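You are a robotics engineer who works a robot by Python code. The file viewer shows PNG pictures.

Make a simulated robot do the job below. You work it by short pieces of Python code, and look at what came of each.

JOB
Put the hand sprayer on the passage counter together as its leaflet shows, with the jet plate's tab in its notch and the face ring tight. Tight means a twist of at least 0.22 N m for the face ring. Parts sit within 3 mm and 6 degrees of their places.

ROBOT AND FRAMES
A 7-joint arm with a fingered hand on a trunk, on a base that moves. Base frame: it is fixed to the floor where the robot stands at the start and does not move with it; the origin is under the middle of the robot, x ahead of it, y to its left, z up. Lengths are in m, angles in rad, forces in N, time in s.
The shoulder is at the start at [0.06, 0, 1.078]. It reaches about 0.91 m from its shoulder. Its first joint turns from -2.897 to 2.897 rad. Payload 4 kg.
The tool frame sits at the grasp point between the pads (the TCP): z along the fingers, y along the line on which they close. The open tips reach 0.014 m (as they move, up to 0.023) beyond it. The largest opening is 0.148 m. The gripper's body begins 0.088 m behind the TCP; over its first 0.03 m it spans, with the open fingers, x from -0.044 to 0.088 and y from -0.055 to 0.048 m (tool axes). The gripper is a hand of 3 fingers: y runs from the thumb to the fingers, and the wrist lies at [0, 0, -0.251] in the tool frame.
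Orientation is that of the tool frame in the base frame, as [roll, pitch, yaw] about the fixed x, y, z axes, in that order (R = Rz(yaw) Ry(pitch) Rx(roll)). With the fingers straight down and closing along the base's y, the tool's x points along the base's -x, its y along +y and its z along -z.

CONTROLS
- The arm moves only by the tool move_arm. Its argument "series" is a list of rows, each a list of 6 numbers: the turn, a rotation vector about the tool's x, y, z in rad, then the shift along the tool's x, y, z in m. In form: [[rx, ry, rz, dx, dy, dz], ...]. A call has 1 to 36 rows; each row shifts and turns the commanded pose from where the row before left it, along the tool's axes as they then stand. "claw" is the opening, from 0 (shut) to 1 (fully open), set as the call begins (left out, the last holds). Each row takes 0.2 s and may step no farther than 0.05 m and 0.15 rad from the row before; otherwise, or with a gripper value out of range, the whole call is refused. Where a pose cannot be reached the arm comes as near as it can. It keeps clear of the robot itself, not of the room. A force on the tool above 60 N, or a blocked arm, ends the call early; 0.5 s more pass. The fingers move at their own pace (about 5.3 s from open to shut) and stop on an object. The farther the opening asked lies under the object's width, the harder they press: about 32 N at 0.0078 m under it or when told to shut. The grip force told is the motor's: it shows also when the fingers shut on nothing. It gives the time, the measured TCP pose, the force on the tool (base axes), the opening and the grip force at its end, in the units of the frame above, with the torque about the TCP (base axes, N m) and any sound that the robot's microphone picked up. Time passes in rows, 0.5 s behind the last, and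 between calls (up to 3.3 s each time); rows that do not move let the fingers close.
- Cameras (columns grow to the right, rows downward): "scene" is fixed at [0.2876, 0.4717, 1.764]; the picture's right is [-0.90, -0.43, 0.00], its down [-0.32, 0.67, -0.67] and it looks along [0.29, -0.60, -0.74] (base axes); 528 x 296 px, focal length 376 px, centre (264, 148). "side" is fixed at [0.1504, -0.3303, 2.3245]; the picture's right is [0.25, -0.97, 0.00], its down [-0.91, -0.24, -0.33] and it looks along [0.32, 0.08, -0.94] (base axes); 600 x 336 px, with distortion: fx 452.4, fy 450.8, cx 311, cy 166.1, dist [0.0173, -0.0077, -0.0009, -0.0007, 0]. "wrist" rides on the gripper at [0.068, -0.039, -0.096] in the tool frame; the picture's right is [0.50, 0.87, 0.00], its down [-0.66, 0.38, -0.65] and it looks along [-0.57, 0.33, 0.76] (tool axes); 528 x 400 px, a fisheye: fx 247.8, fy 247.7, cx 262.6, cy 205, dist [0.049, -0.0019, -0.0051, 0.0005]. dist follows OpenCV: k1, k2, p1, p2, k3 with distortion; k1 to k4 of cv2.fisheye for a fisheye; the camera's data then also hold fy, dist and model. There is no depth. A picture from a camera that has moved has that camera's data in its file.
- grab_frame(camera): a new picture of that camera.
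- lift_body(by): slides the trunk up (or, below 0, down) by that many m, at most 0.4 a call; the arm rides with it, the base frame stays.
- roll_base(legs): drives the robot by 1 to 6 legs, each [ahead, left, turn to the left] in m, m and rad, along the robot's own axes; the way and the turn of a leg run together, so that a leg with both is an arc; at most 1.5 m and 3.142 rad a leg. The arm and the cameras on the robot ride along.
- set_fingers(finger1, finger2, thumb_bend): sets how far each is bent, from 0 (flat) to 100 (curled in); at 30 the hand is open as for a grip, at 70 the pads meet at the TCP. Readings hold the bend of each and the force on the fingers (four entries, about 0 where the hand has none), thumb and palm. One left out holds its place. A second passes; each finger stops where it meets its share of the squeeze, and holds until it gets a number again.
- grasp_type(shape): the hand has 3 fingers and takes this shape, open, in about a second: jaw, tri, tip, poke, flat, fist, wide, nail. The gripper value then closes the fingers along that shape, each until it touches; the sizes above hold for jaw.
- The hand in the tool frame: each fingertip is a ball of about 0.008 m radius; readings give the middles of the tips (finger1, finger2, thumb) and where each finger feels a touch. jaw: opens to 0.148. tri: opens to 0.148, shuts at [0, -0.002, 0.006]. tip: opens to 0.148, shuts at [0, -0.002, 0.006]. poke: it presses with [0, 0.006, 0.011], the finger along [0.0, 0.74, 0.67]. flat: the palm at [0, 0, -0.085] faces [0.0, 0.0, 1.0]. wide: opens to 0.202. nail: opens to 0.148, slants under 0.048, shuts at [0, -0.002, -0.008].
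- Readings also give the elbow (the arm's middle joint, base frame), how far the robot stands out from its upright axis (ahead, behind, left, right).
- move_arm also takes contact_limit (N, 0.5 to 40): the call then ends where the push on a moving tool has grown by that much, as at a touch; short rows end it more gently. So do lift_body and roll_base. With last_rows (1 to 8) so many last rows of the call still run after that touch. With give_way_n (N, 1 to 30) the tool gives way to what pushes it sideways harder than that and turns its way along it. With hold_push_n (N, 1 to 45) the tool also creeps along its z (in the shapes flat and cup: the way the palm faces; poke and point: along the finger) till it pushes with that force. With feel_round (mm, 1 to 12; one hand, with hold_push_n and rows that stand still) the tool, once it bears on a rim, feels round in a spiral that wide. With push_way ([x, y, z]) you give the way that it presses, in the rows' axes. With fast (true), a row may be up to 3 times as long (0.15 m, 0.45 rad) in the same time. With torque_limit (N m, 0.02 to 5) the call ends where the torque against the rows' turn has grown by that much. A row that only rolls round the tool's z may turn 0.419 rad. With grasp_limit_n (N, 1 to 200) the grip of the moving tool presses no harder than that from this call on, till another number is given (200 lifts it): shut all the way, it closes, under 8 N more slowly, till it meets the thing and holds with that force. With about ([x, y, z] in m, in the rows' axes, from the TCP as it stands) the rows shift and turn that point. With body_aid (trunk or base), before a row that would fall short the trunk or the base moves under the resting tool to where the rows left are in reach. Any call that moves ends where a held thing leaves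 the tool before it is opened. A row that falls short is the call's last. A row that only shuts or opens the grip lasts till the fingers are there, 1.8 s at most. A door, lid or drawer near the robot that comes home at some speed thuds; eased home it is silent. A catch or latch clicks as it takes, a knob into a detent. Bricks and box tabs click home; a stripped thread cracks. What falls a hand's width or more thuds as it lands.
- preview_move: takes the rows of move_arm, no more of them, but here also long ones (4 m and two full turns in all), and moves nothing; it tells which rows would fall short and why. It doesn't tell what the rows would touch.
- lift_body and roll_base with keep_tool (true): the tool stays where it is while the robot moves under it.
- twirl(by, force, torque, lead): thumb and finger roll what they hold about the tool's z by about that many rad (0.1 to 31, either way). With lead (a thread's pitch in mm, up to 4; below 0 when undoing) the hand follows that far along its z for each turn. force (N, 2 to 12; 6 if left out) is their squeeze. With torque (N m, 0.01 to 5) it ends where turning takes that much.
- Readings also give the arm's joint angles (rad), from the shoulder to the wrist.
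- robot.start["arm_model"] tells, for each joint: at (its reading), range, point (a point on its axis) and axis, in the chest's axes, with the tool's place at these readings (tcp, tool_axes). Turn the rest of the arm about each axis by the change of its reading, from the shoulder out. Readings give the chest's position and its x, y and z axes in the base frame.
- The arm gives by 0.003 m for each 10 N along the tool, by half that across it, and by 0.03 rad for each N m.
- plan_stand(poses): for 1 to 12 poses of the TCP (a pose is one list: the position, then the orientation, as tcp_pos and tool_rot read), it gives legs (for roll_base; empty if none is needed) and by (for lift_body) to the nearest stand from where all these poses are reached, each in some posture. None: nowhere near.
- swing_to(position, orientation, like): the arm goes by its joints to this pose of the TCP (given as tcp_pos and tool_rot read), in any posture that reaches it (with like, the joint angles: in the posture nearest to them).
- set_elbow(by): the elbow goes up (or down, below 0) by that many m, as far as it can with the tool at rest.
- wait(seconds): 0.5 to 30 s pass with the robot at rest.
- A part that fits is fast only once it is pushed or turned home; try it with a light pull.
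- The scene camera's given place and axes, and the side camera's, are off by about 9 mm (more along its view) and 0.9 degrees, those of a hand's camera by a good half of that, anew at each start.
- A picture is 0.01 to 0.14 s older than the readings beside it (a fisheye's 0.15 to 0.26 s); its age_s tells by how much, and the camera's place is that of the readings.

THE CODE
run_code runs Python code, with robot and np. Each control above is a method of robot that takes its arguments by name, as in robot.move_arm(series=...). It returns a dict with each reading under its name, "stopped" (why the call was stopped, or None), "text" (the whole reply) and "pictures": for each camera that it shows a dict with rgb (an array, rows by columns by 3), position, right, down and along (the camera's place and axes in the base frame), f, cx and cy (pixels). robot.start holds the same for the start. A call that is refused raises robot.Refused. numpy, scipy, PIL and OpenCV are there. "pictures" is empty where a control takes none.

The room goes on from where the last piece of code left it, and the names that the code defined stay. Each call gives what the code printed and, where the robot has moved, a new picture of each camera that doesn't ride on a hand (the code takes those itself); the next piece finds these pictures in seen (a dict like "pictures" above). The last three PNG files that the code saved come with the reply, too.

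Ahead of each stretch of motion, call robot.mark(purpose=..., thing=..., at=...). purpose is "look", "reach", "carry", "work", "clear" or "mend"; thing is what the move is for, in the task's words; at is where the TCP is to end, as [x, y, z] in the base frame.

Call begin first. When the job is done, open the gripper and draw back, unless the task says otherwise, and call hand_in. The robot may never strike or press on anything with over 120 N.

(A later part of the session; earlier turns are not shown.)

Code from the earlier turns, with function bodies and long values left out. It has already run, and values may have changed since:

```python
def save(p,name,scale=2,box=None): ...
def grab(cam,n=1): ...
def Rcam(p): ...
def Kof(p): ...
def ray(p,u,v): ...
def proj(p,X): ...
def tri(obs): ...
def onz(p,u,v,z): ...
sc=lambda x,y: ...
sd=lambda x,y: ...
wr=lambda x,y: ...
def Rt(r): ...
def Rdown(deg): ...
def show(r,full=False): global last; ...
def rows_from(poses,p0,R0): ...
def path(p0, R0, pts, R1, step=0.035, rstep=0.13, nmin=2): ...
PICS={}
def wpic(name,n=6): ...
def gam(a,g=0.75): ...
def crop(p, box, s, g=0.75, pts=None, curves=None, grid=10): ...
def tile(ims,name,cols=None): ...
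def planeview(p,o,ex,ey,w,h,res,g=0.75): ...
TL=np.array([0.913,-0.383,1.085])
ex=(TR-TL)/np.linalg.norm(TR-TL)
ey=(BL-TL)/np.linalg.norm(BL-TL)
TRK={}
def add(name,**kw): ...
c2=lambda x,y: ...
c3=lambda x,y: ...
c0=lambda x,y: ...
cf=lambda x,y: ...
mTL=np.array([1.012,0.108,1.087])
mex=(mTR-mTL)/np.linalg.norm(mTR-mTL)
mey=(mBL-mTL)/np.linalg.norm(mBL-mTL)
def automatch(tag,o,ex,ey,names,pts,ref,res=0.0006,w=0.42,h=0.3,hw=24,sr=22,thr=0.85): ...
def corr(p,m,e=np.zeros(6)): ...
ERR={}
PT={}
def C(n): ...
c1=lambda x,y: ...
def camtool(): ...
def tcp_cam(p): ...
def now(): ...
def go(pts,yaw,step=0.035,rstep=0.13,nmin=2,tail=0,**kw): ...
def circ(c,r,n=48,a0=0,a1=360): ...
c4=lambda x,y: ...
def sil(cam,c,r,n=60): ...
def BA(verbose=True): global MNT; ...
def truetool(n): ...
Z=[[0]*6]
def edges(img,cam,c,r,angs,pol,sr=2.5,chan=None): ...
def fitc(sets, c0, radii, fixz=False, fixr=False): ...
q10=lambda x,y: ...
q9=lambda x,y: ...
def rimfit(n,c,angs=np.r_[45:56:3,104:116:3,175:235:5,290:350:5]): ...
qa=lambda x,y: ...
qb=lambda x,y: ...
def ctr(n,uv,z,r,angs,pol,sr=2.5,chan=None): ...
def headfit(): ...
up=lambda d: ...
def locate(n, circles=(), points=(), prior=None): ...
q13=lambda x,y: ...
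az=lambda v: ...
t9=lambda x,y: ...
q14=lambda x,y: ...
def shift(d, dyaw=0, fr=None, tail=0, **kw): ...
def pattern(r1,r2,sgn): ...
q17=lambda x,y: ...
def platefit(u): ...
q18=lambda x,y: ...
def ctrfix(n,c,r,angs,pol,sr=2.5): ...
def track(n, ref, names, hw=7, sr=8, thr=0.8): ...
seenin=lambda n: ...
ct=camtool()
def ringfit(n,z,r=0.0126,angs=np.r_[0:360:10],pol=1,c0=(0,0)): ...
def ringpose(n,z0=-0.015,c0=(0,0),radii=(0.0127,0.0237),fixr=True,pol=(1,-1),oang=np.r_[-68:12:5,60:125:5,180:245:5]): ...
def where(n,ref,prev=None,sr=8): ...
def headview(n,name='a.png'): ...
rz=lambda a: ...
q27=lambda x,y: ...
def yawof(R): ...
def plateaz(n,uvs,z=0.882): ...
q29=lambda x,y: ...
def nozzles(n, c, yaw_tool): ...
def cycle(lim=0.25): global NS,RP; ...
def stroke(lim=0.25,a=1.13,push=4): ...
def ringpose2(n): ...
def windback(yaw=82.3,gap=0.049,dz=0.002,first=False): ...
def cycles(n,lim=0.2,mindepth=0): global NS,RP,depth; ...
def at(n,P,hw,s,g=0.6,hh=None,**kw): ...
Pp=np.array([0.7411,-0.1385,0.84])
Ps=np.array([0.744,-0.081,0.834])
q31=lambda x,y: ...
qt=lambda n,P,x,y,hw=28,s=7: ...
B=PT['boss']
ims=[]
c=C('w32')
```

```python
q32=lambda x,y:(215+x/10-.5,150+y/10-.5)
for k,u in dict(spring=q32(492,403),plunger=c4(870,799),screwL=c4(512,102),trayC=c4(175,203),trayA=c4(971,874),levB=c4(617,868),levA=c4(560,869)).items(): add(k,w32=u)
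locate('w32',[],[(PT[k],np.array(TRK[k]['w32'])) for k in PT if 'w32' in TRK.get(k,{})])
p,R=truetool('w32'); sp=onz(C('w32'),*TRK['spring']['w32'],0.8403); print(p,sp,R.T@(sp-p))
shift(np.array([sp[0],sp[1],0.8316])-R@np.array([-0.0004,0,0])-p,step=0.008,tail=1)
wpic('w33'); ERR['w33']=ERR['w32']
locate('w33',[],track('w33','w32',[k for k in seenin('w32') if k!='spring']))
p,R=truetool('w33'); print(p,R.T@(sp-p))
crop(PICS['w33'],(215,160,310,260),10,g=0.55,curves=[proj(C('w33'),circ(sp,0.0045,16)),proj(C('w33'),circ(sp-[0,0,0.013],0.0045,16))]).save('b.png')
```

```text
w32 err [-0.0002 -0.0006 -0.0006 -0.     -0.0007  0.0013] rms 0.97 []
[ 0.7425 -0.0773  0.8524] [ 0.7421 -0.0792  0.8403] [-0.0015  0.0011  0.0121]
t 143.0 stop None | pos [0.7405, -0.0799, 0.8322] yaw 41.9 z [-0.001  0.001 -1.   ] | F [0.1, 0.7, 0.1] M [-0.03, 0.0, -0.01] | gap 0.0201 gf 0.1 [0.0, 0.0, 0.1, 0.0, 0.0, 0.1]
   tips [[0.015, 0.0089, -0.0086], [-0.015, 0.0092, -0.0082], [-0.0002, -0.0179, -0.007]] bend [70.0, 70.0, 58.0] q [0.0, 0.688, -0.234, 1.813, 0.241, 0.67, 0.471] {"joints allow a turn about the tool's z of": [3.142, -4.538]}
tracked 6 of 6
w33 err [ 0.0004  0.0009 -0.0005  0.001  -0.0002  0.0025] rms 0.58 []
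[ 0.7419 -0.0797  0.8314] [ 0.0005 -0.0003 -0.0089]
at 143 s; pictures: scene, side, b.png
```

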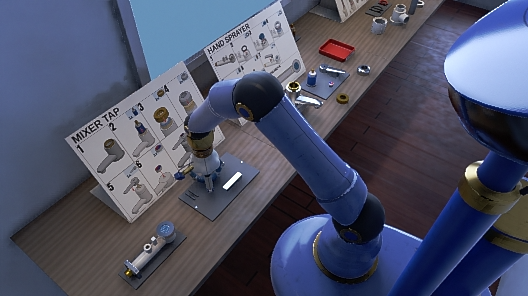

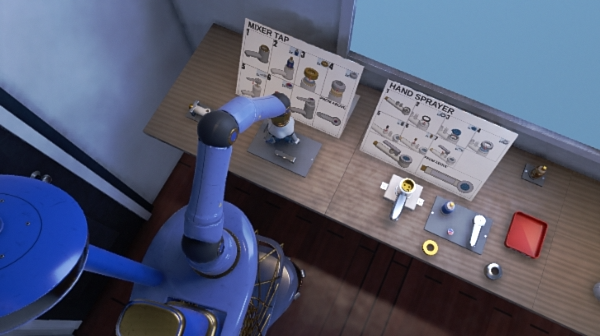

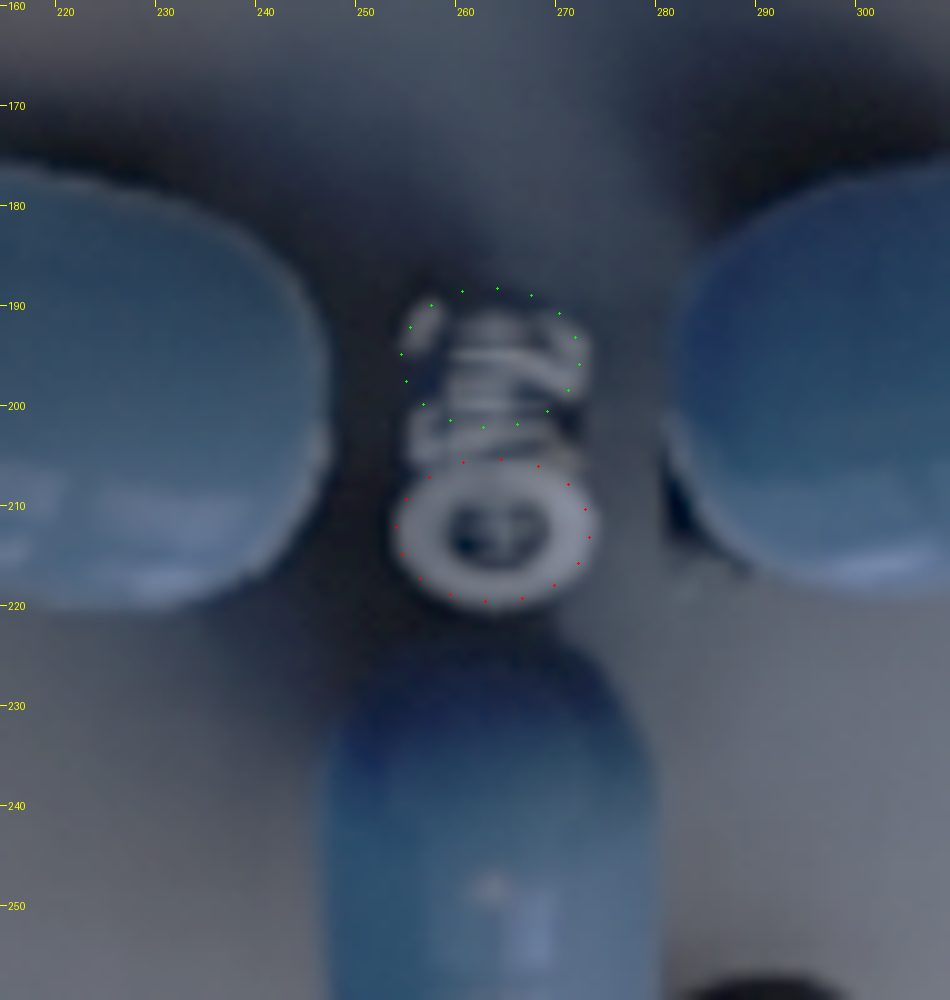

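```python
show(robot.move_arm(series=Z*3,claw=0,grasp_limit_n=4)); wpic('w34')
crop(PICS['w34'],(215,160,310,260),10,g=0.5,curves=[proj(ct,circ([0,0,-0.009],0.0045,16)),proj(ct,circ([0,0,0.004],0.0045,16))]).save('b.png')
```

```text
t 144.3 stop None | pos [0.7406, -0.0799, 0.8322] yaw 41.9 z [-0.001  0.001 -1.   ] | F [0.7, 0.2, 0.3] M [-0.02, 0.01, 0.0] | gap 0.006 gf 4.3 [3.3, 3.4, 0.0, 0.1, 3.0, 0.0]
   tips [[0.0092, 0.0052, -0.0081], [-0.0083, 0.0051, -0.0075], [0.0, -0.0106, -0.0084]] bend [73.0, 74.0, 62.0] q [0.0, 0.688, -0.236, 1.813, 0.241, 0.67, 0.471] {'mean force': [0.12, -0.17, 0.14], 'touch': [[0.0042, 0.0019, -0.0092], [-0.0029, 0.0005, -0.0096], [-0.0005, -0.005, -0.0085]], "joints allow a turn about the tool's z of": [3.142, -4.538]}
at 144 s; pictures: scene, side, b.png
```

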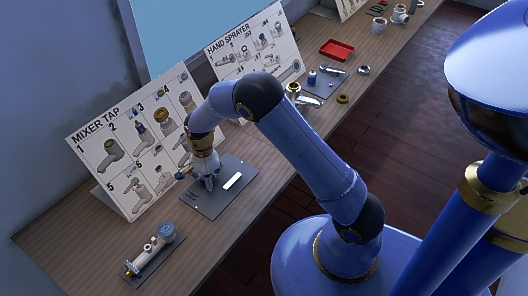

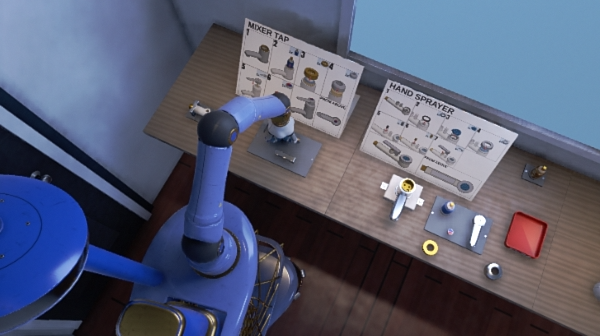

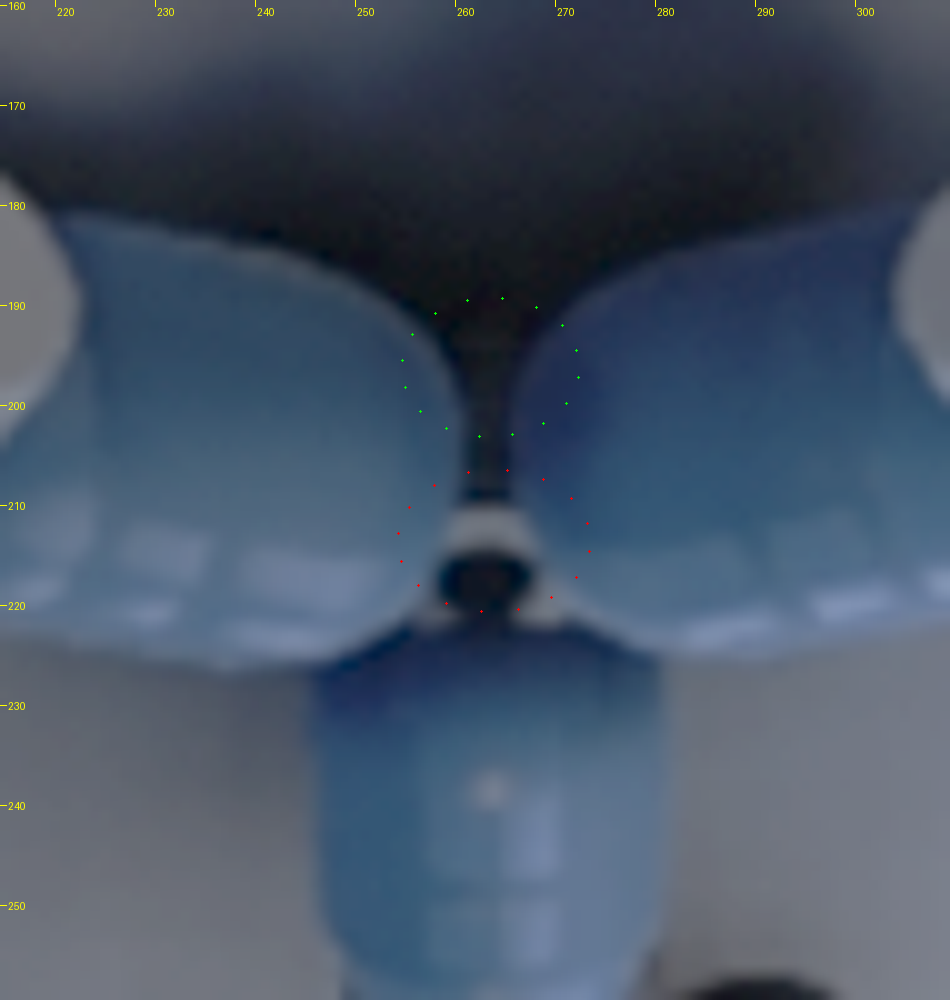

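```python
robot.mark(purpose='carry',thing='valve spring into the valve bore',at=[0.7502,0.1938,0.8805])
show(robot.move_arm(series=[up(0.006),up(0.008),up(0.012),up(0.012),up(0.006)])); wpic('w35')
crop(PICS['w35'],(235,175,295,235),16,g=0.5,curves=[proj(ct,circ([-0.0005,0,-0.011],0.0045,16)),proj(ct,circ([-0.0005,0,0.002],0.0045,16))]).save('b.png')
```

```text
t 145.7 stop None | pos [0.7421, -0.0814, 0.8753] yaw 41.9 z [ 0. -0. -1.] | F [0.0, 0.2, 0.0] M [0.01, 0.0, 0.03] | gap 0.006 gf 4.5 [2.8, 3.2, 0.1, 0.0, 3.3, 0.0]
   tips [[0.0092, 0.0052, -0.0081], [-0.0088, 0.0038, -0.0087], [0.0, -0.0106, -0.0084]] bend [73.0, 74.0, 62.0] q [-0.019, 0.602, -0.26, 1.799, 0.213, 0.768, 0.494] {'touch': [[0.0039, 0.0018, -0.0084], [-0.0039, 0.0013, -0.0082], [-0.0007, -0.005, -0.0092]], "joints allow a turn about the tool's z of": [3.142, -4.538]}
at 146 s; pictures: scene, side, b.png
```

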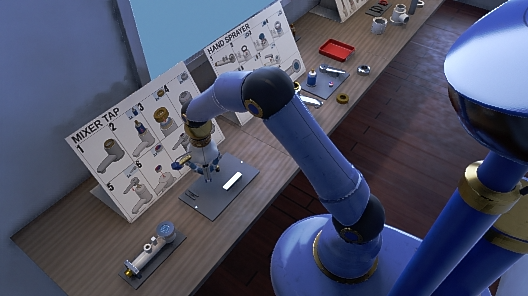

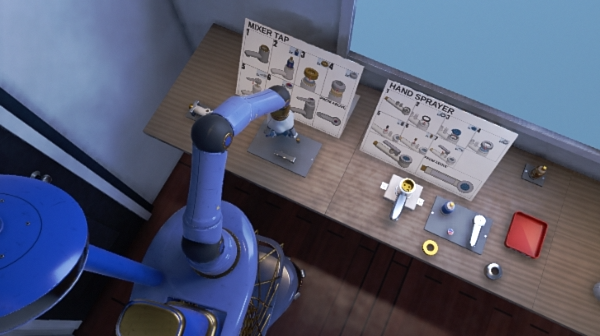

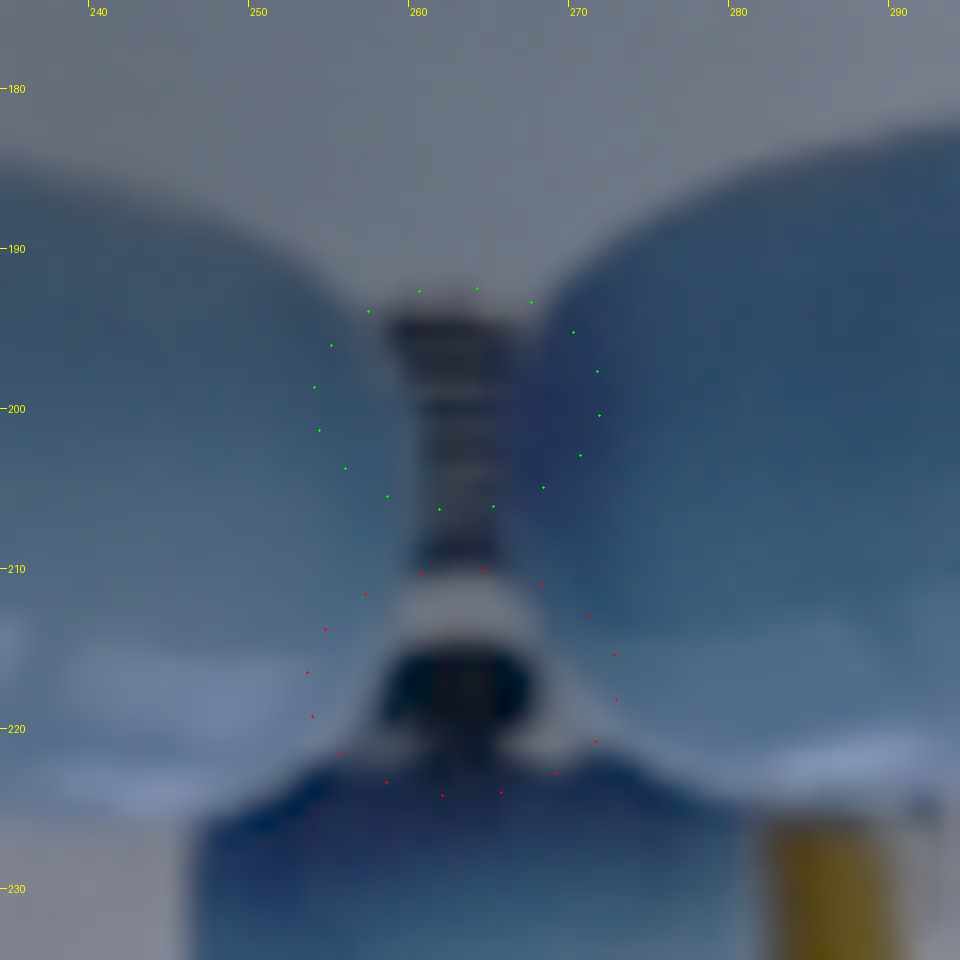

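```python
SO=np.array([-0.0008,0.0003,0]); B=PT['boss']
tgt=B+[0,0,0.014]-Rdown(108)@SO
go([[0.742,-0.06,0.95],[tgt[0],tgt[1],0.97],tgt],108,step=0.04,tail=1)
wpic('w36'); ERR['w36']=np.array([0,0,0,0,0,-0.003]); c=C('w36')
crop(PICS['w36'],(0,0,528,400),3,grid=50,curves=[proj(c,circ(B,0.0092,24)),proj(c,[PT[k] for k in PT if '_' not in k])]).save('a.png')
crop(PICS['w36'],(215,150,310,250),10,g=0.6).save('b.png')
```

```text
t 148.3 stop None | pos [0.7493, 0.1952, 0.8958] yaw 107.9 z [-0.005  0.003 -1.   ] | F [-0.7, -0.5, -0.1] M [0.02, 0.0, 0.03] | gap 0.006 gf 3.3 [2.9, 3.0, 0.0, 0.0, 3.0, 0.0]
   tips [[0.0092, 0.0052, -0.0081], [-0.0088, 0.0038, -0.0087], [0.0, -0.0106, -0.0084]] bend [73.0, 74.0, 62.0] q [-0.354, 0.648, 0.049, 1.618, -0.033, 0.88, 0.105] {'touch': [[0.0038, 0.0025, -0.0075], [-0.0051, 0.0011, -0.0075], [-0.0015, -0.0045, -0.009]], "joints allow a turn about the tool's z of": [3.665, -3.84]}
at 148 s; pictures: scene, side, a.png, b.png
```

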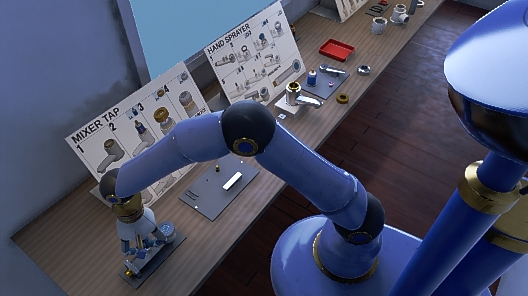

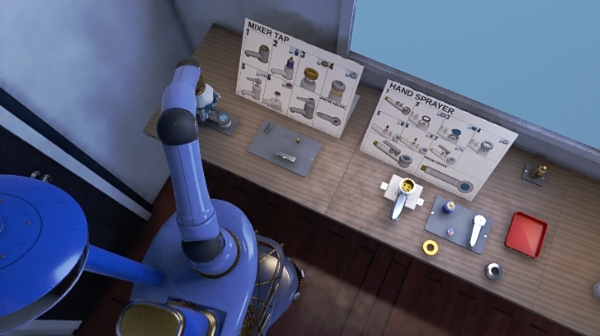

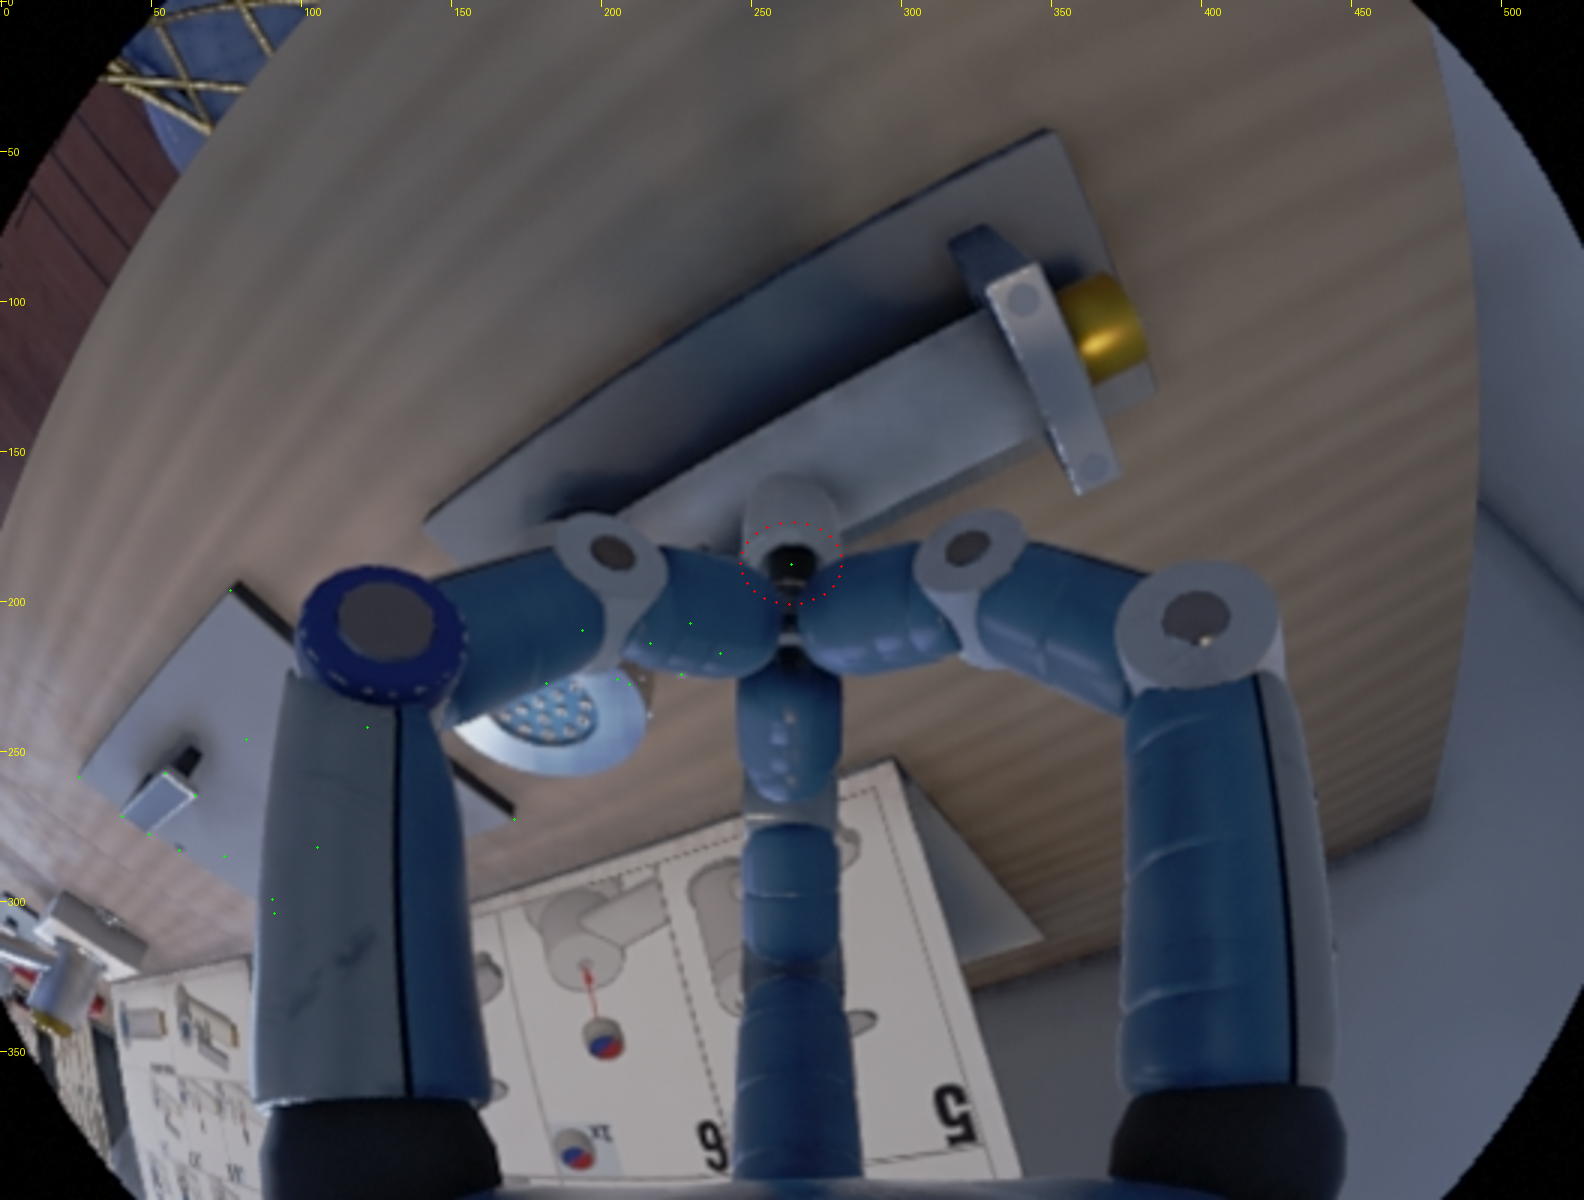

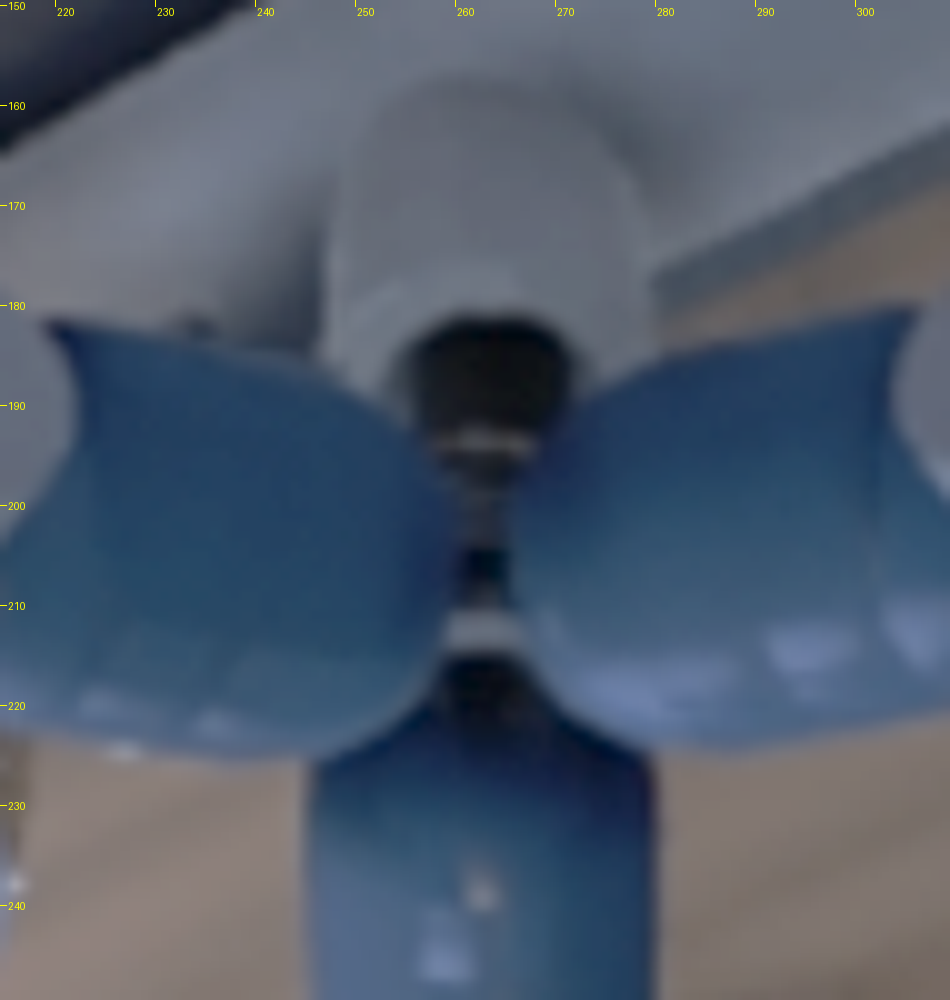

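```python
add('trayC',w36=c4(228,592)); add('trayD',w36=c4(516,820)); add('trayB',w36=c4(77,773)); add('clampF',w36=c4(1093,468),w18=c4(1267,17)); add('clampN',w36=c4(1023,300),w28=c4(219,71))
automatch('m18',mTL,mex,mey,['w18','w36'],[(268,425),(268,365)],'w18',hw=18)
automatch('m1',mTL,mex,mey,['w1','w36'],[(322,282)],'w1')
automatch('n18',mTL,mex,mey,['w1','w2','w18','w27','w36'],[(35,298)],'w18',hw=18)
automatch('s2',TL,ex,ey,['w2','w36'],[(80,388),(130,358)],'w2',hw=20)
def borefit(n,c0,use_sides=True):
    c=np.array(c0)
    for sr in (4,2.5):
        sets=[(C(n),edges(PICS[n]['rgb'],C(n),c,0.0058,np.r_[90:190:8],1,sr),0)]
        c,rr,e=fitc(sets,c,[0.0058],fixz=True,fixr=True)
    print('bore',n,c,'%.5f'%e); return c
add('boss',w36=proj(C('w36'),borefit('w36',B))[0])
add('facering',w36=ctrfix('w36',np.array([0.7391,0.1308,0.8842]),0.0236,np.r_[-70:30:6],-1,sr=3))
for n in ('s19',):
    locate(n,[(PT['boss'],0.0092,np.r_[0:360:12],-1)],track(n,'w28',seenin('w28')))
    for P_,u in track(n,'w28',seenin('w28')):
        k=[k for k in PT if PT[k] is P_][0]; add(k,**{n:u})
    add('boss',**{n:ctr(n,proj(C(n),B)[0],B[2],0.0092,np.r_[0:360:10],-1)}); add('facering',**{n:proj(ct,ringpose2(n)[:3])[0]})
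BA(False); ct=camtool(); B=PT['boss']
for k in ('boss','facering','postA','postB','postC','postD','clampF','clampN'): print(k,PT[k])
p,R=truetool('w36'); print(ERR['w36'],p,'boss in tool',R.T@(B-p))
```

```text
m18 268 425 ['w18', 'w36']; m18 268 365 ['w18', 'w36']; m1 322 282 ['w1', 'w36']; n18 35 298 ['w1', 'w2', 'w18', 'w36']; s2 80 388 ['w2', 'w36']; s2 130 358 ['w2', 'w36']; bore w36 [0.7511 0.1931 0.8804] 0.00008
ctrfix w36 [0.7392 0.1303 0.8842] 0.00030 17
tracked 10 of 10
s19 err [-0.0004 -0.0003  0.0007  0.0026  0.0009 -0.0003] rms 0.59 [29]
tracked 10 of 10
ctr s19 [0.7502 0.1937 0.8804] [0.0093] 0.00011 36

mount [-0.0005 -0.0012  0.0017  0.006   0.0072  0.0043] sd [0.0003 0.0003 0.0004 0.0009 0.0012 0.0013]
boss [0.7504 0.1938 0.8805]
facering [0.7391 0.1307 0.8841]
postA [0.7411 0.1673 0.8896]
postB [0.7502 0.1657 0.8894]
postC [0.7428 0.1764 0.8895]
postD [0.7517 0.1748 0.8893]
clampF [0.7796 0.2474 0.8656]
clampN [0.7418 0.2543 0.8663]
[-0.0008  0.0003 -0.0003 -0.0016 -0.0003  0.0021] [0.7482 0.1956 0.8944] boss in tool [-0.0025  0.0015  0.0138]
at 148 s; pictures: none, as the robot has not moved
```

```python
show(robot.move_arm(series=[[0,0,0,-0.0009,0.0007,0.003],[0,0,0,-0.0007,0.0005,0.004],[0,0,0,0,0,0.0022]]+Z))
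def atboss(n,ref='w36',prev='w36'):
    wpic(n); ERR[n]=ERR[prev].copy()
    locate(n,[(PT['facering'],0.0236,np.r_[-70:30:6],-1)],track(n,ref,[k for k in seenin(ref) if k!='facering']))
    p,R=truetool(n); print(p,'boss in tool',R.T@(B-p))
    crop(PICS[n],(228,160,298,235),12,g=0.5,curves=[proj(C(n),circ(B,0.0092,24)),proj(C(n),circ(B,0.0058,24))]).save('b.png')
atboss('w37')
```

```text
t 149.3 stop None | pos [0.7495, 0.194, 0.8853] yaw 107.9 z [-0.005  0.004 -1.   ] | F [0.4, -0.2, 0.5] M [0.02, 0.01, -0.01] | gap 0.006 gf 3.3 [2.8, 2.9, 0.0, 0.0, 2.8, 0.1]
   tips [[0.0092, 0.0052, -0.0081], [-0.0088, 0.0038, -0.0087], [0.0, -0.0106, -0.0084]] bend [73.0, 74.0, 62.0] q [-0.351, 0.665, 0.049, 1.616, -0.033, 0.862, 0.103] {'touch': [[0.004, 0.0025, -0.0078], [-0.0039, 0.0002, -0.008], [-0.0011, -0.0049, -0.0092]], "joints allow a turn about the tool's z of": [3.665, -3.84]}
tracked 11 of 11
w37 err [-0.0017 -0.0005  0.0004  0.0011 -0.001  -0.0017] rms 1.28 [17]
[0.7503 0.1936 0.8857] boss in tool [0.0001 0.0001 0.0051]
at 149 s; pictures: scene, side, b.png
```

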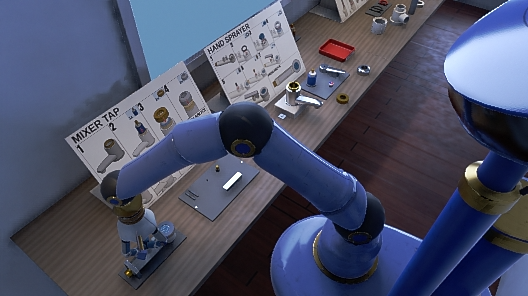

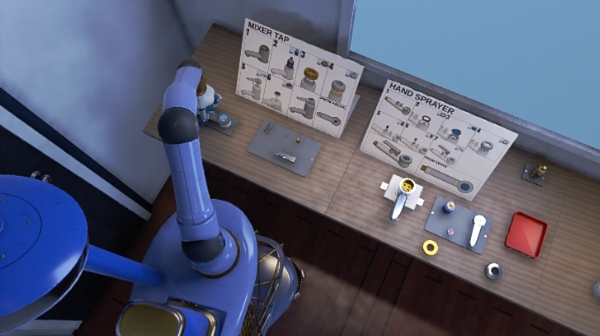

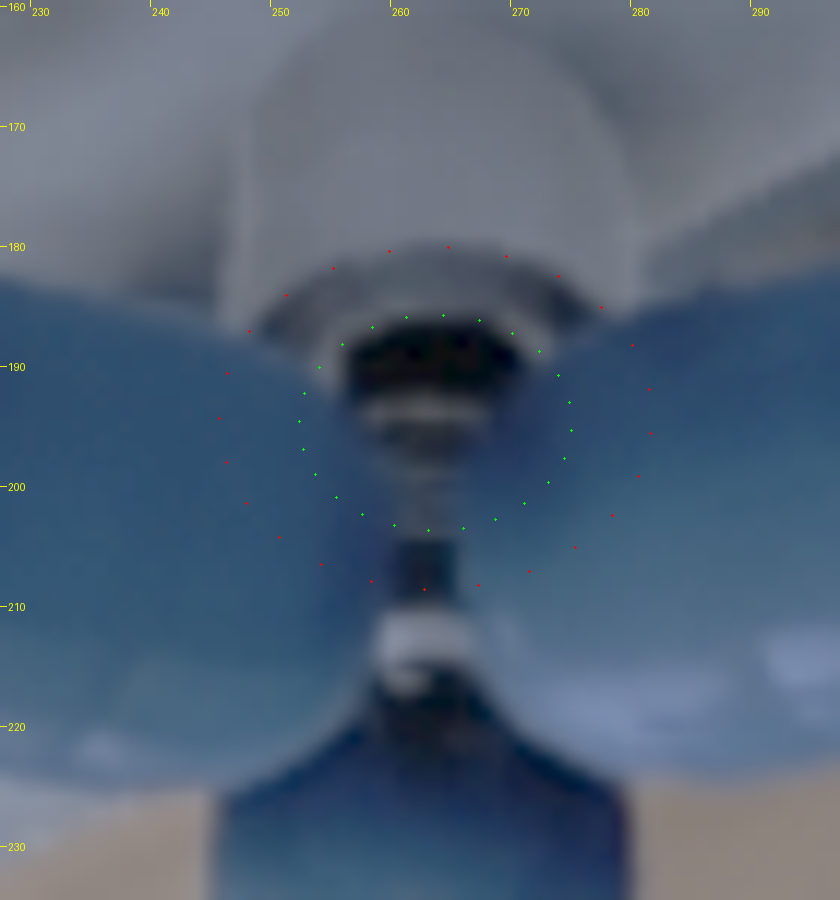

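```python
show(robot.move_arm(series=[[0,0,0,0.0006,0,0.0015],[0,0,0,0,0,0.0015]]+Z*5,hold_push_n=1.5))
atboss('w38',prev='w37')
```

```text
t 151.1 stop None | pos [0.7504, 0.1933, 0.878] yaw 107.9 z [-0.003  0.004 -1.   ] | F [0.2, 0.3, 0.3] M [0.0, 0.01, 0.01] | gap 0.006 gf 3.7 [3.1, 3.0, 0.0, 0.0, 2.9, 0.0]
   tips [[0.0092, 0.0052, -0.0081], [-0.0088, 0.0038, -0.0087], [0.0, -0.0106, -0.0084]] bend [73.0, 74.0, 62.0] q [-0.353, 0.675, 0.049, 1.621, -0.033, 0.848, 0.105] {'mean force': [0.18, -0.2, -0.06], 'touch': [[0.0043, 0.0017, -0.0082], [-0.004, 0.0006, -0.0081], [-0.0013, -0.0049, -0.009]], "joints allow a turn about the tool's z of": [3.665, -3.84]}
tracked 10 of 11
w38 err [-0.0009 -0.0006 -0.0008  0.0012  0.0011  0.002 ] rms 0.5 [16]
[0.7496 0.1941 0.8791] boss in tool [-0.0005  0.0007 -0.0014]
at 151 s; pictures: scene, side, b.png
```

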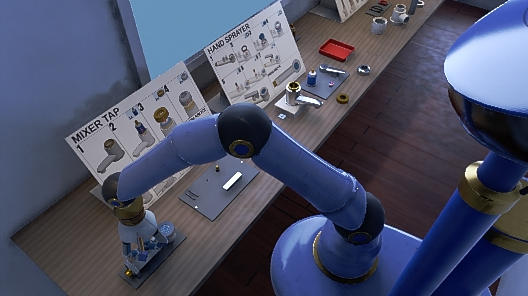

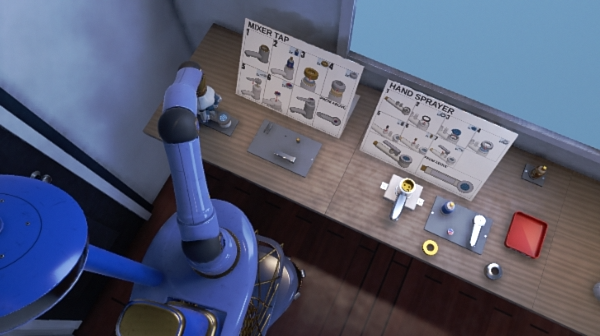

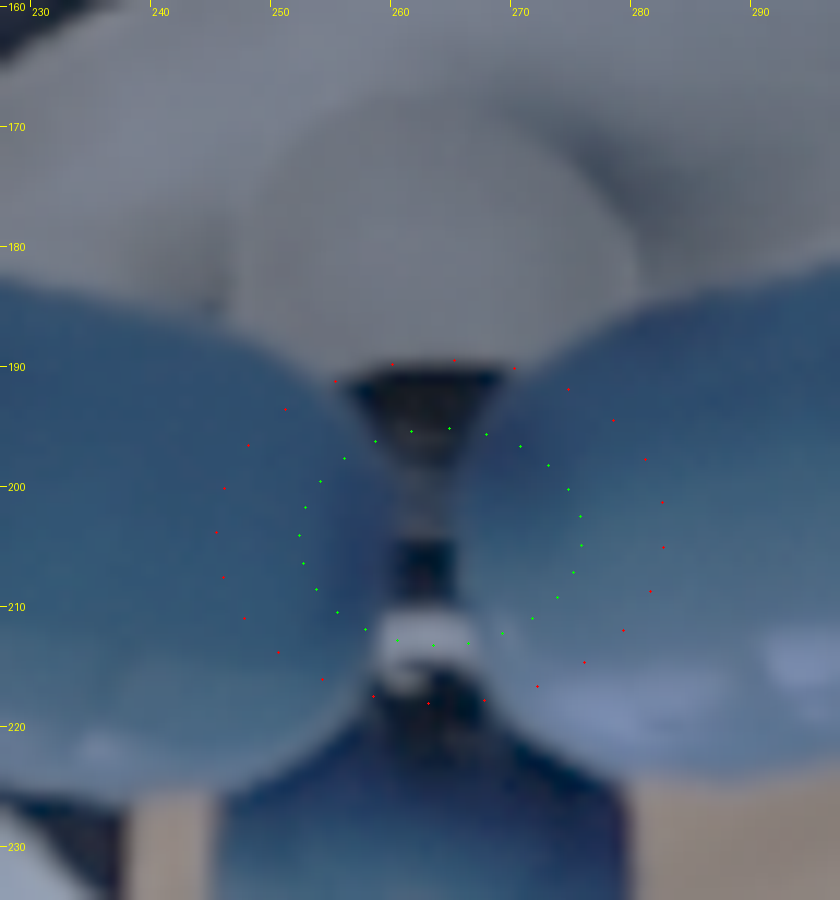

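```python
robot.mark(purpose='clear',thing='valve spring in the bore',at=[0.75,0.194,0.912])
show(robot.move_arm(series=Z*2+[up(0.004),up(0.01),up(0.012),up(0.006)],claw=0.020/0.148))
wpic('w39'); ERR['w39']=ERR['w38']
locate('w39',[(PT['facering'],0.0236,np.r_[-70:30:6],-1)],track('w39','w36',[k for k in seenin('w36') if k!='facering']))
c=C('w39'); at('w39',B,35,12,g=0.5,curves=[proj(c,circ(B,0.0092,24)),proj(c,circ(B-[0,0,0.002],0.0045,12))]).save('b.png')
```

```text
t 153.5 stop None | pos [0.7508, 0.195, 0.9115] yaw 107.9 z [-0.003  0.004 -1.   ] | F [-0.5, 0.1, 0.3] M [0.01, 0.03, 0.04] | gap 0.02 gf 0.0 [0.0, 0.0, 0.1, 0.0, 0.0, 0.0]
   tips [[0.0165, 0.0091, -0.0078], [-0.0162, 0.0086, -0.0083], [0.0003, -0.0165, -0.0078]] bend [70.0, 70.0, 58.0] q [-0.351, 0.623, 0.051, 1.599, -0.031, 0.923, 0.103] {"joints allow a turn about the tool's z of": [3.665, -3.84]}
tracked 9 of 11
w39 err [-0.0011 -0.0017 -0.0031  0.0015 -0.0006  0.0005] rms 1.08 [17]
at 154 s; pictures: scene, side, b.png
```

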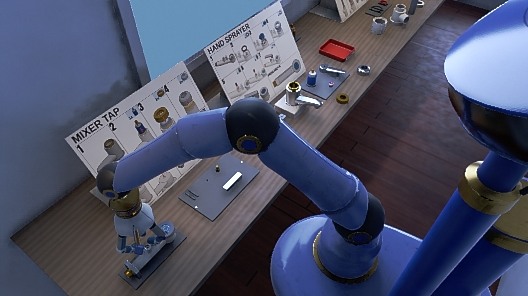

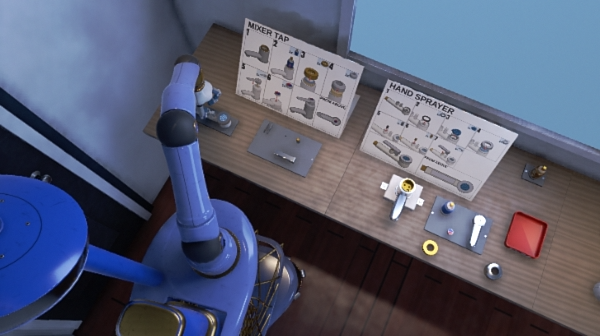

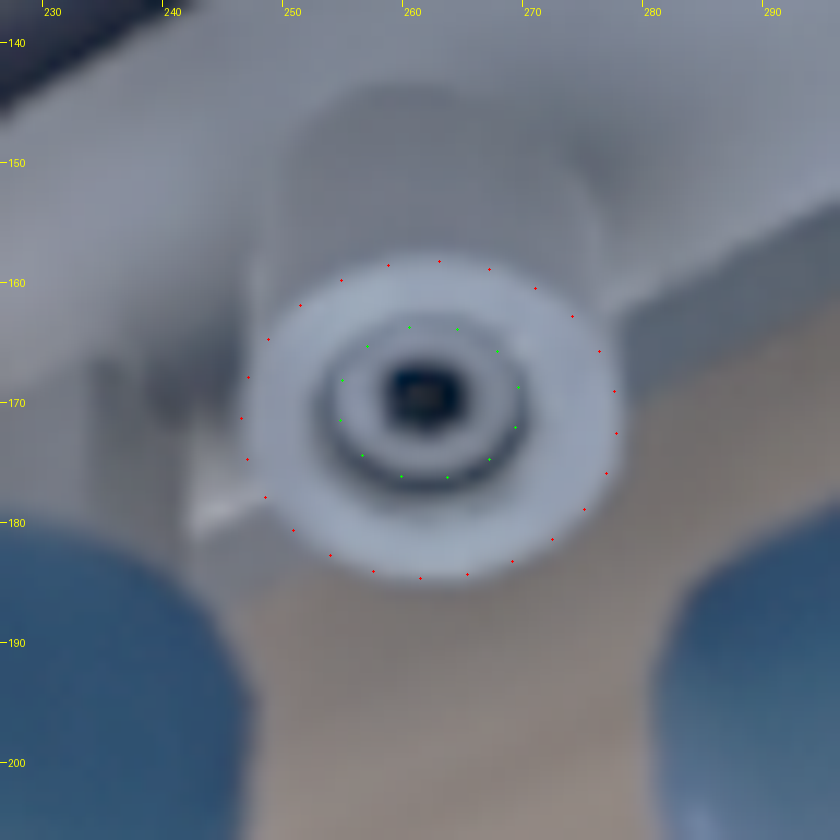

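```python
PL=np.array([0.7412,-0.1386,0.8502])
robot.mark(purpose='reach',thing='valve plunger',at=[0.7412,-0.1386,0.842])
go([[0.748,0.12,0.935],[PL[0],PL[1],0.94],[PL[0],PL[1],0.863]],108,step=0.042,tail=1)
wpic('w40'); ERR['w40']=np.zeros(6); c=C('w40')
crop(PICS['w40'],(0,0,528,400),3,grid=50,curves=[proj(c,circ(PL,0.0039,12)),proj(c,[PT[k] for k in PT if '_' not in k])]).save('a.png')
crop(PICS['w40'],(215,150,310,250),10,g=0.6).save('b.png')
```

```text
t 156.4 stop None | pos [0.7416, -0.1398, 0.8639] yaw 107.8 z [ 0.002 -0.002 -1.   ] | F [0.2, -0.7, 0.4] M [0.0, 0.03, 0.03] | gap 0.02 gf 0.1 [0.0, 0.1, 0.0, 0.1, 0.1, 0.0]
   tips [[0.0165, 0.0091, -0.0078], [-0.0162, 0.0086, -0.0083], [0.0003, -0.0165, -0.0078]] bend [70.0, 70.0, 58.0] q [0.29, 0.637, -0.019, 1.749, 0.01, 0.754, -0.621] {"joints allow a turn about the tool's z of": [4.363, -3.142]}
at 156 s; pictures: scene, side, a.png, b.png
```

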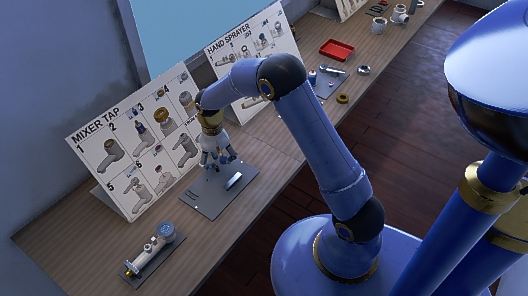

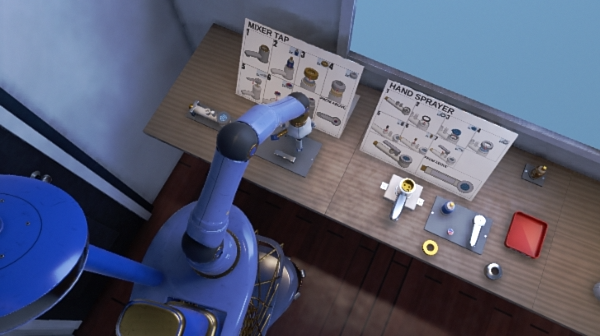

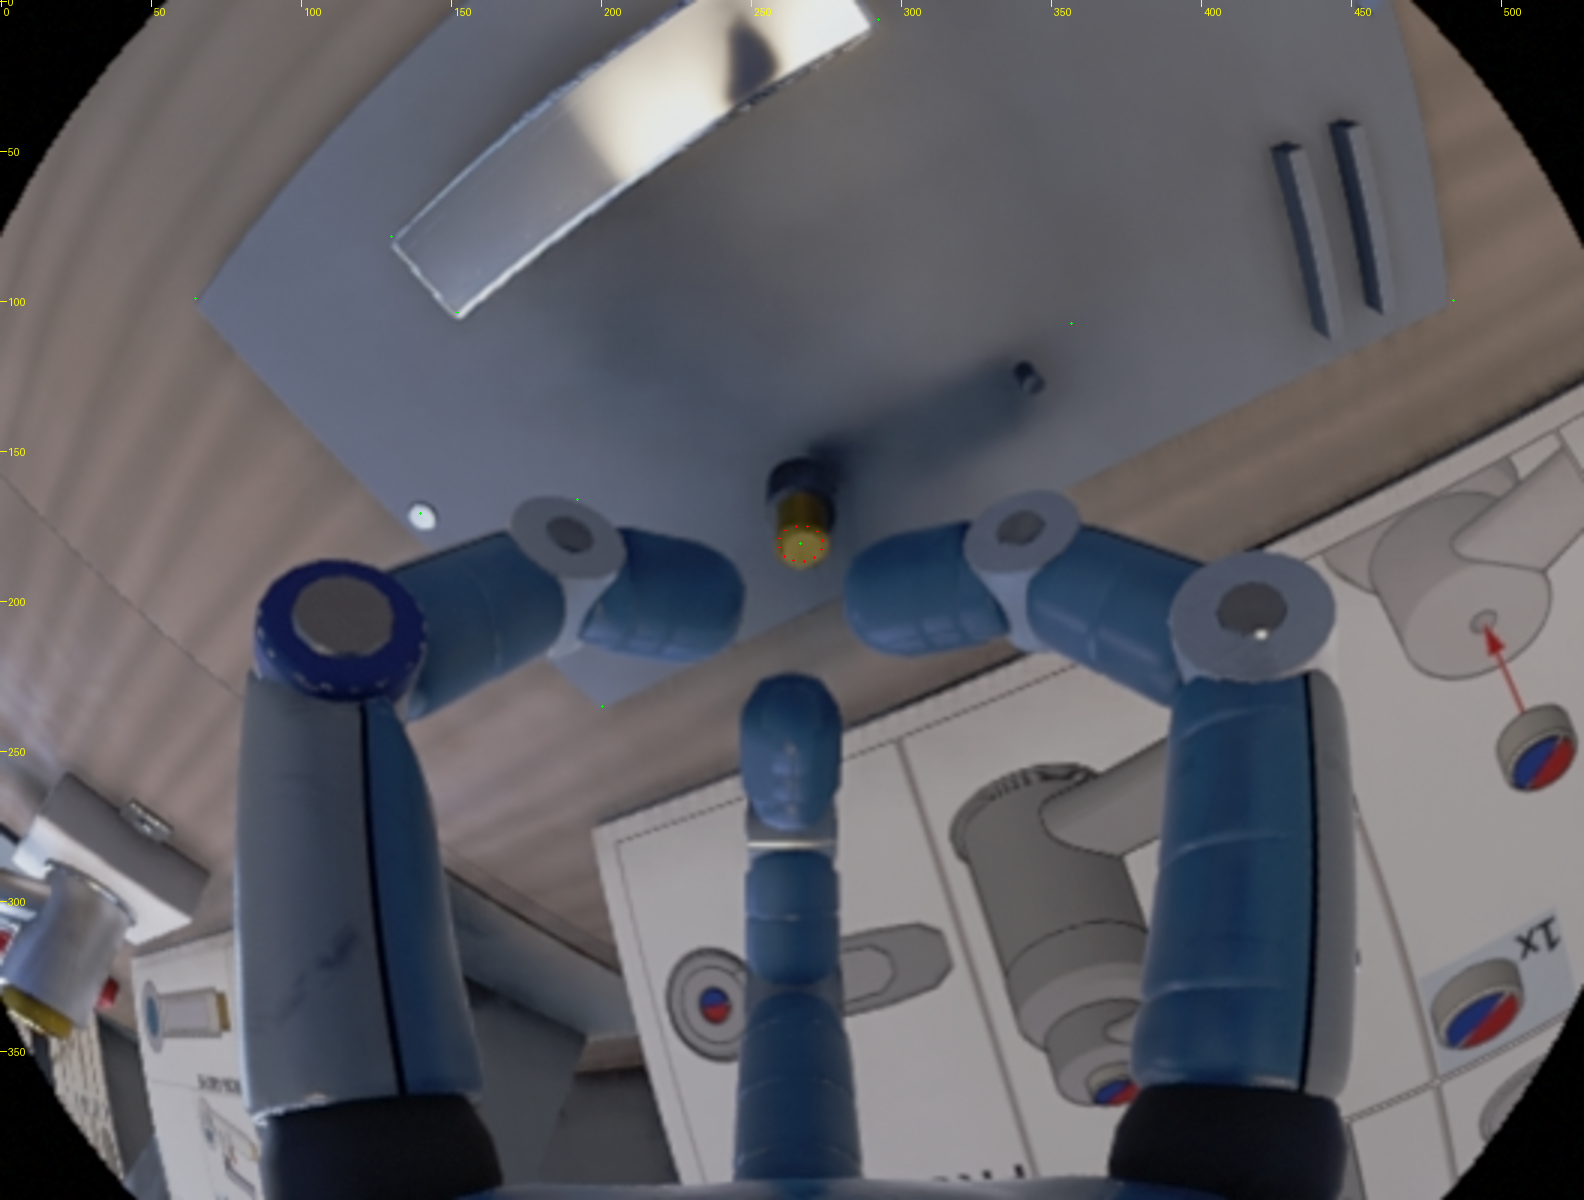

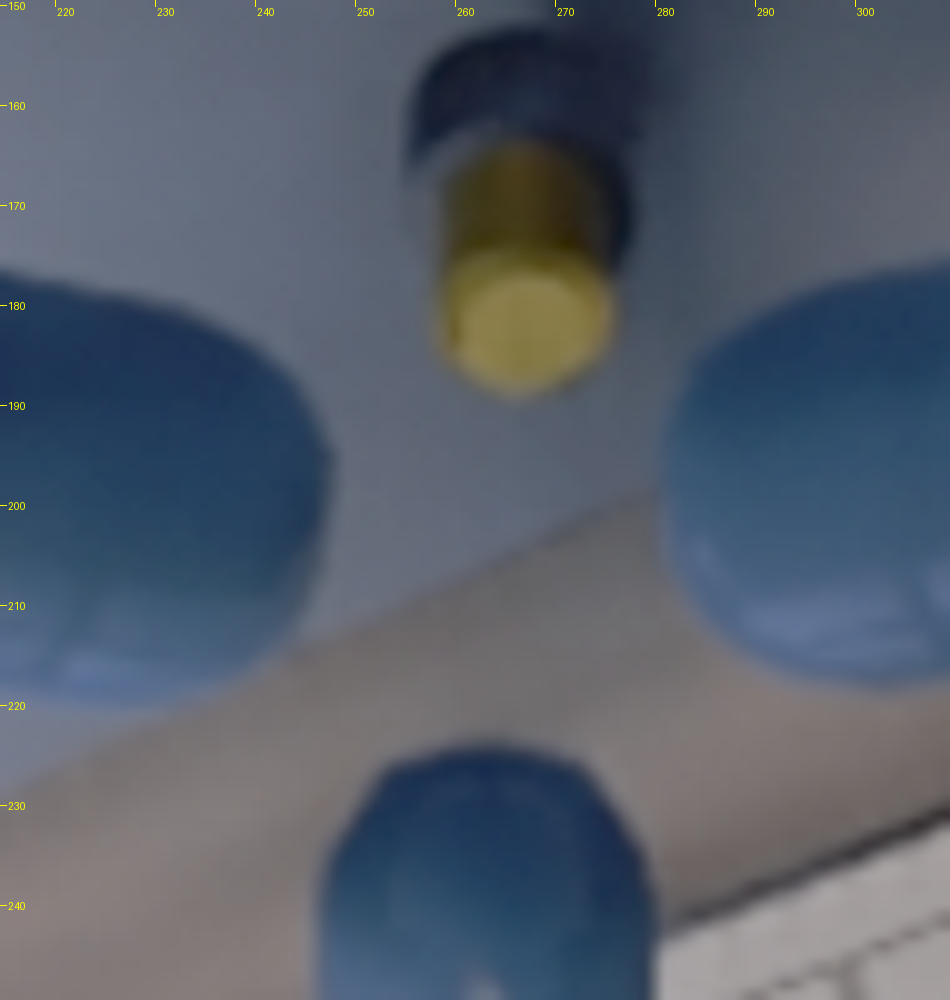

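```python
for k,u in dict(plunger=q32(521,332),screwR=c4(422,516),trayB=c4(195,303),trayA=c4(603,708),trayD=c4(1450,306),levB=c4(459,318),levA=c4(391,243),levD=c4(873,31)).items(): add(k,w40=u)
automatch('m1',mTL,mex,mey,['w1','w32','w40'],[(322,282),(645,380),(490,425),(472,310),(385,425)],'w1')
automatch('m18',mTL,mex,mey,['w18','w40'],[(268,425),(268,365)],'w18',hw=18)
BA(False); ct=camtool(); B=PT['boss']; PL=PT['plunger']
for k in ('plunger','boss','levA','levB','levC','levD'): print(k,PT[k])
p,R=truetool('w40'); PL=onz(C('w40'),*TRK['plunger']['w40'],PL[2]); print(p,PL,R.T@(PL-p))
shift(PL-[0,0,0.0085]-R@np.array([-0.0004,0.0001,0])-p,step=0.008,tail=1)
wpic('w41'); ERR['w41']=ERR['w40']
locate('w41',[],track('w41','w40',[k for k in seenin('w40') if k!='plunger']))
p,R=truetool('w41'); print(p,R.T@(PL-p))
crop(PICS['w41'],(215,160,310,260),10,g=0.55,curves=[proj(C('w41'),circ(PL,0.0036,16)),proj(C('w41'),circ(PL-[0,0,0.013],0.0045,16))]).save('b.png')
```

```text
m1 322 282 ['w1', 'w40']; m1 490 425 ['w1', 'w40']; m1 385 425 ['w1', 'w32']; m18 268 425 ['w18', 'w40']; m18 268 365 ['w18', 'w40']; 
mount [-0.0005 -0.0012  0.0017  0.0062  0.007   0.0041] sd [0.0003 0.0003 0.0004 0.0009 0.0012 0.0013]
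plunger [ 0.7413 -0.1384  0.8503]
boss [0.7504 0.1938 0.8805]
levA [ 0.6566 -0.1453  0.8503]
levB [ 0.6723 -0.148   0.85  ]
levC [ 0.6692 -0.0726  0.85  ]
levD [ 0.6851 -0.0757  0.8499]
[ 0.7412 -0.1406  0.8647] [ 0.7416 -0.1385  0.8503] [0.002  0.001  0.0144]
t 157.6 stop None | pos [0.7407, -0.1368, 0.8412] yaw 107.8 z [ 0.002 -0.002 -1.   ] | F [-0.1, 0.3, 0.1] M [0.02, 0.02, -0.03] | gap 0.02 gf 0.1 [0.1, 0.0, 0.0, 0.1, 0.0, 0.1]
   tips [[0.0165, 0.0091, -0.0078], [-0.0162, 0.0086, -0.0083], [0.0003, -0.0165, -0.0078]] bend [70.0, 70.0, 58.0] q [0.283, 0.684, -0.017, 1.758, 0.012, 0.698, -0.613] {"joints allow a turn about the tool's z of": [4.363, -3.142]}
tracked 9 of 11
w41 err [-0.0006  0.001   0.0006 -0.0007 -0.0008  0.0009] rms 0.71 []
[ 0.7418 -0.1364  0.8399] [-0.0019 -0.0009 -0.0104]
at 158 s; pictures: scene, side, b.png
```

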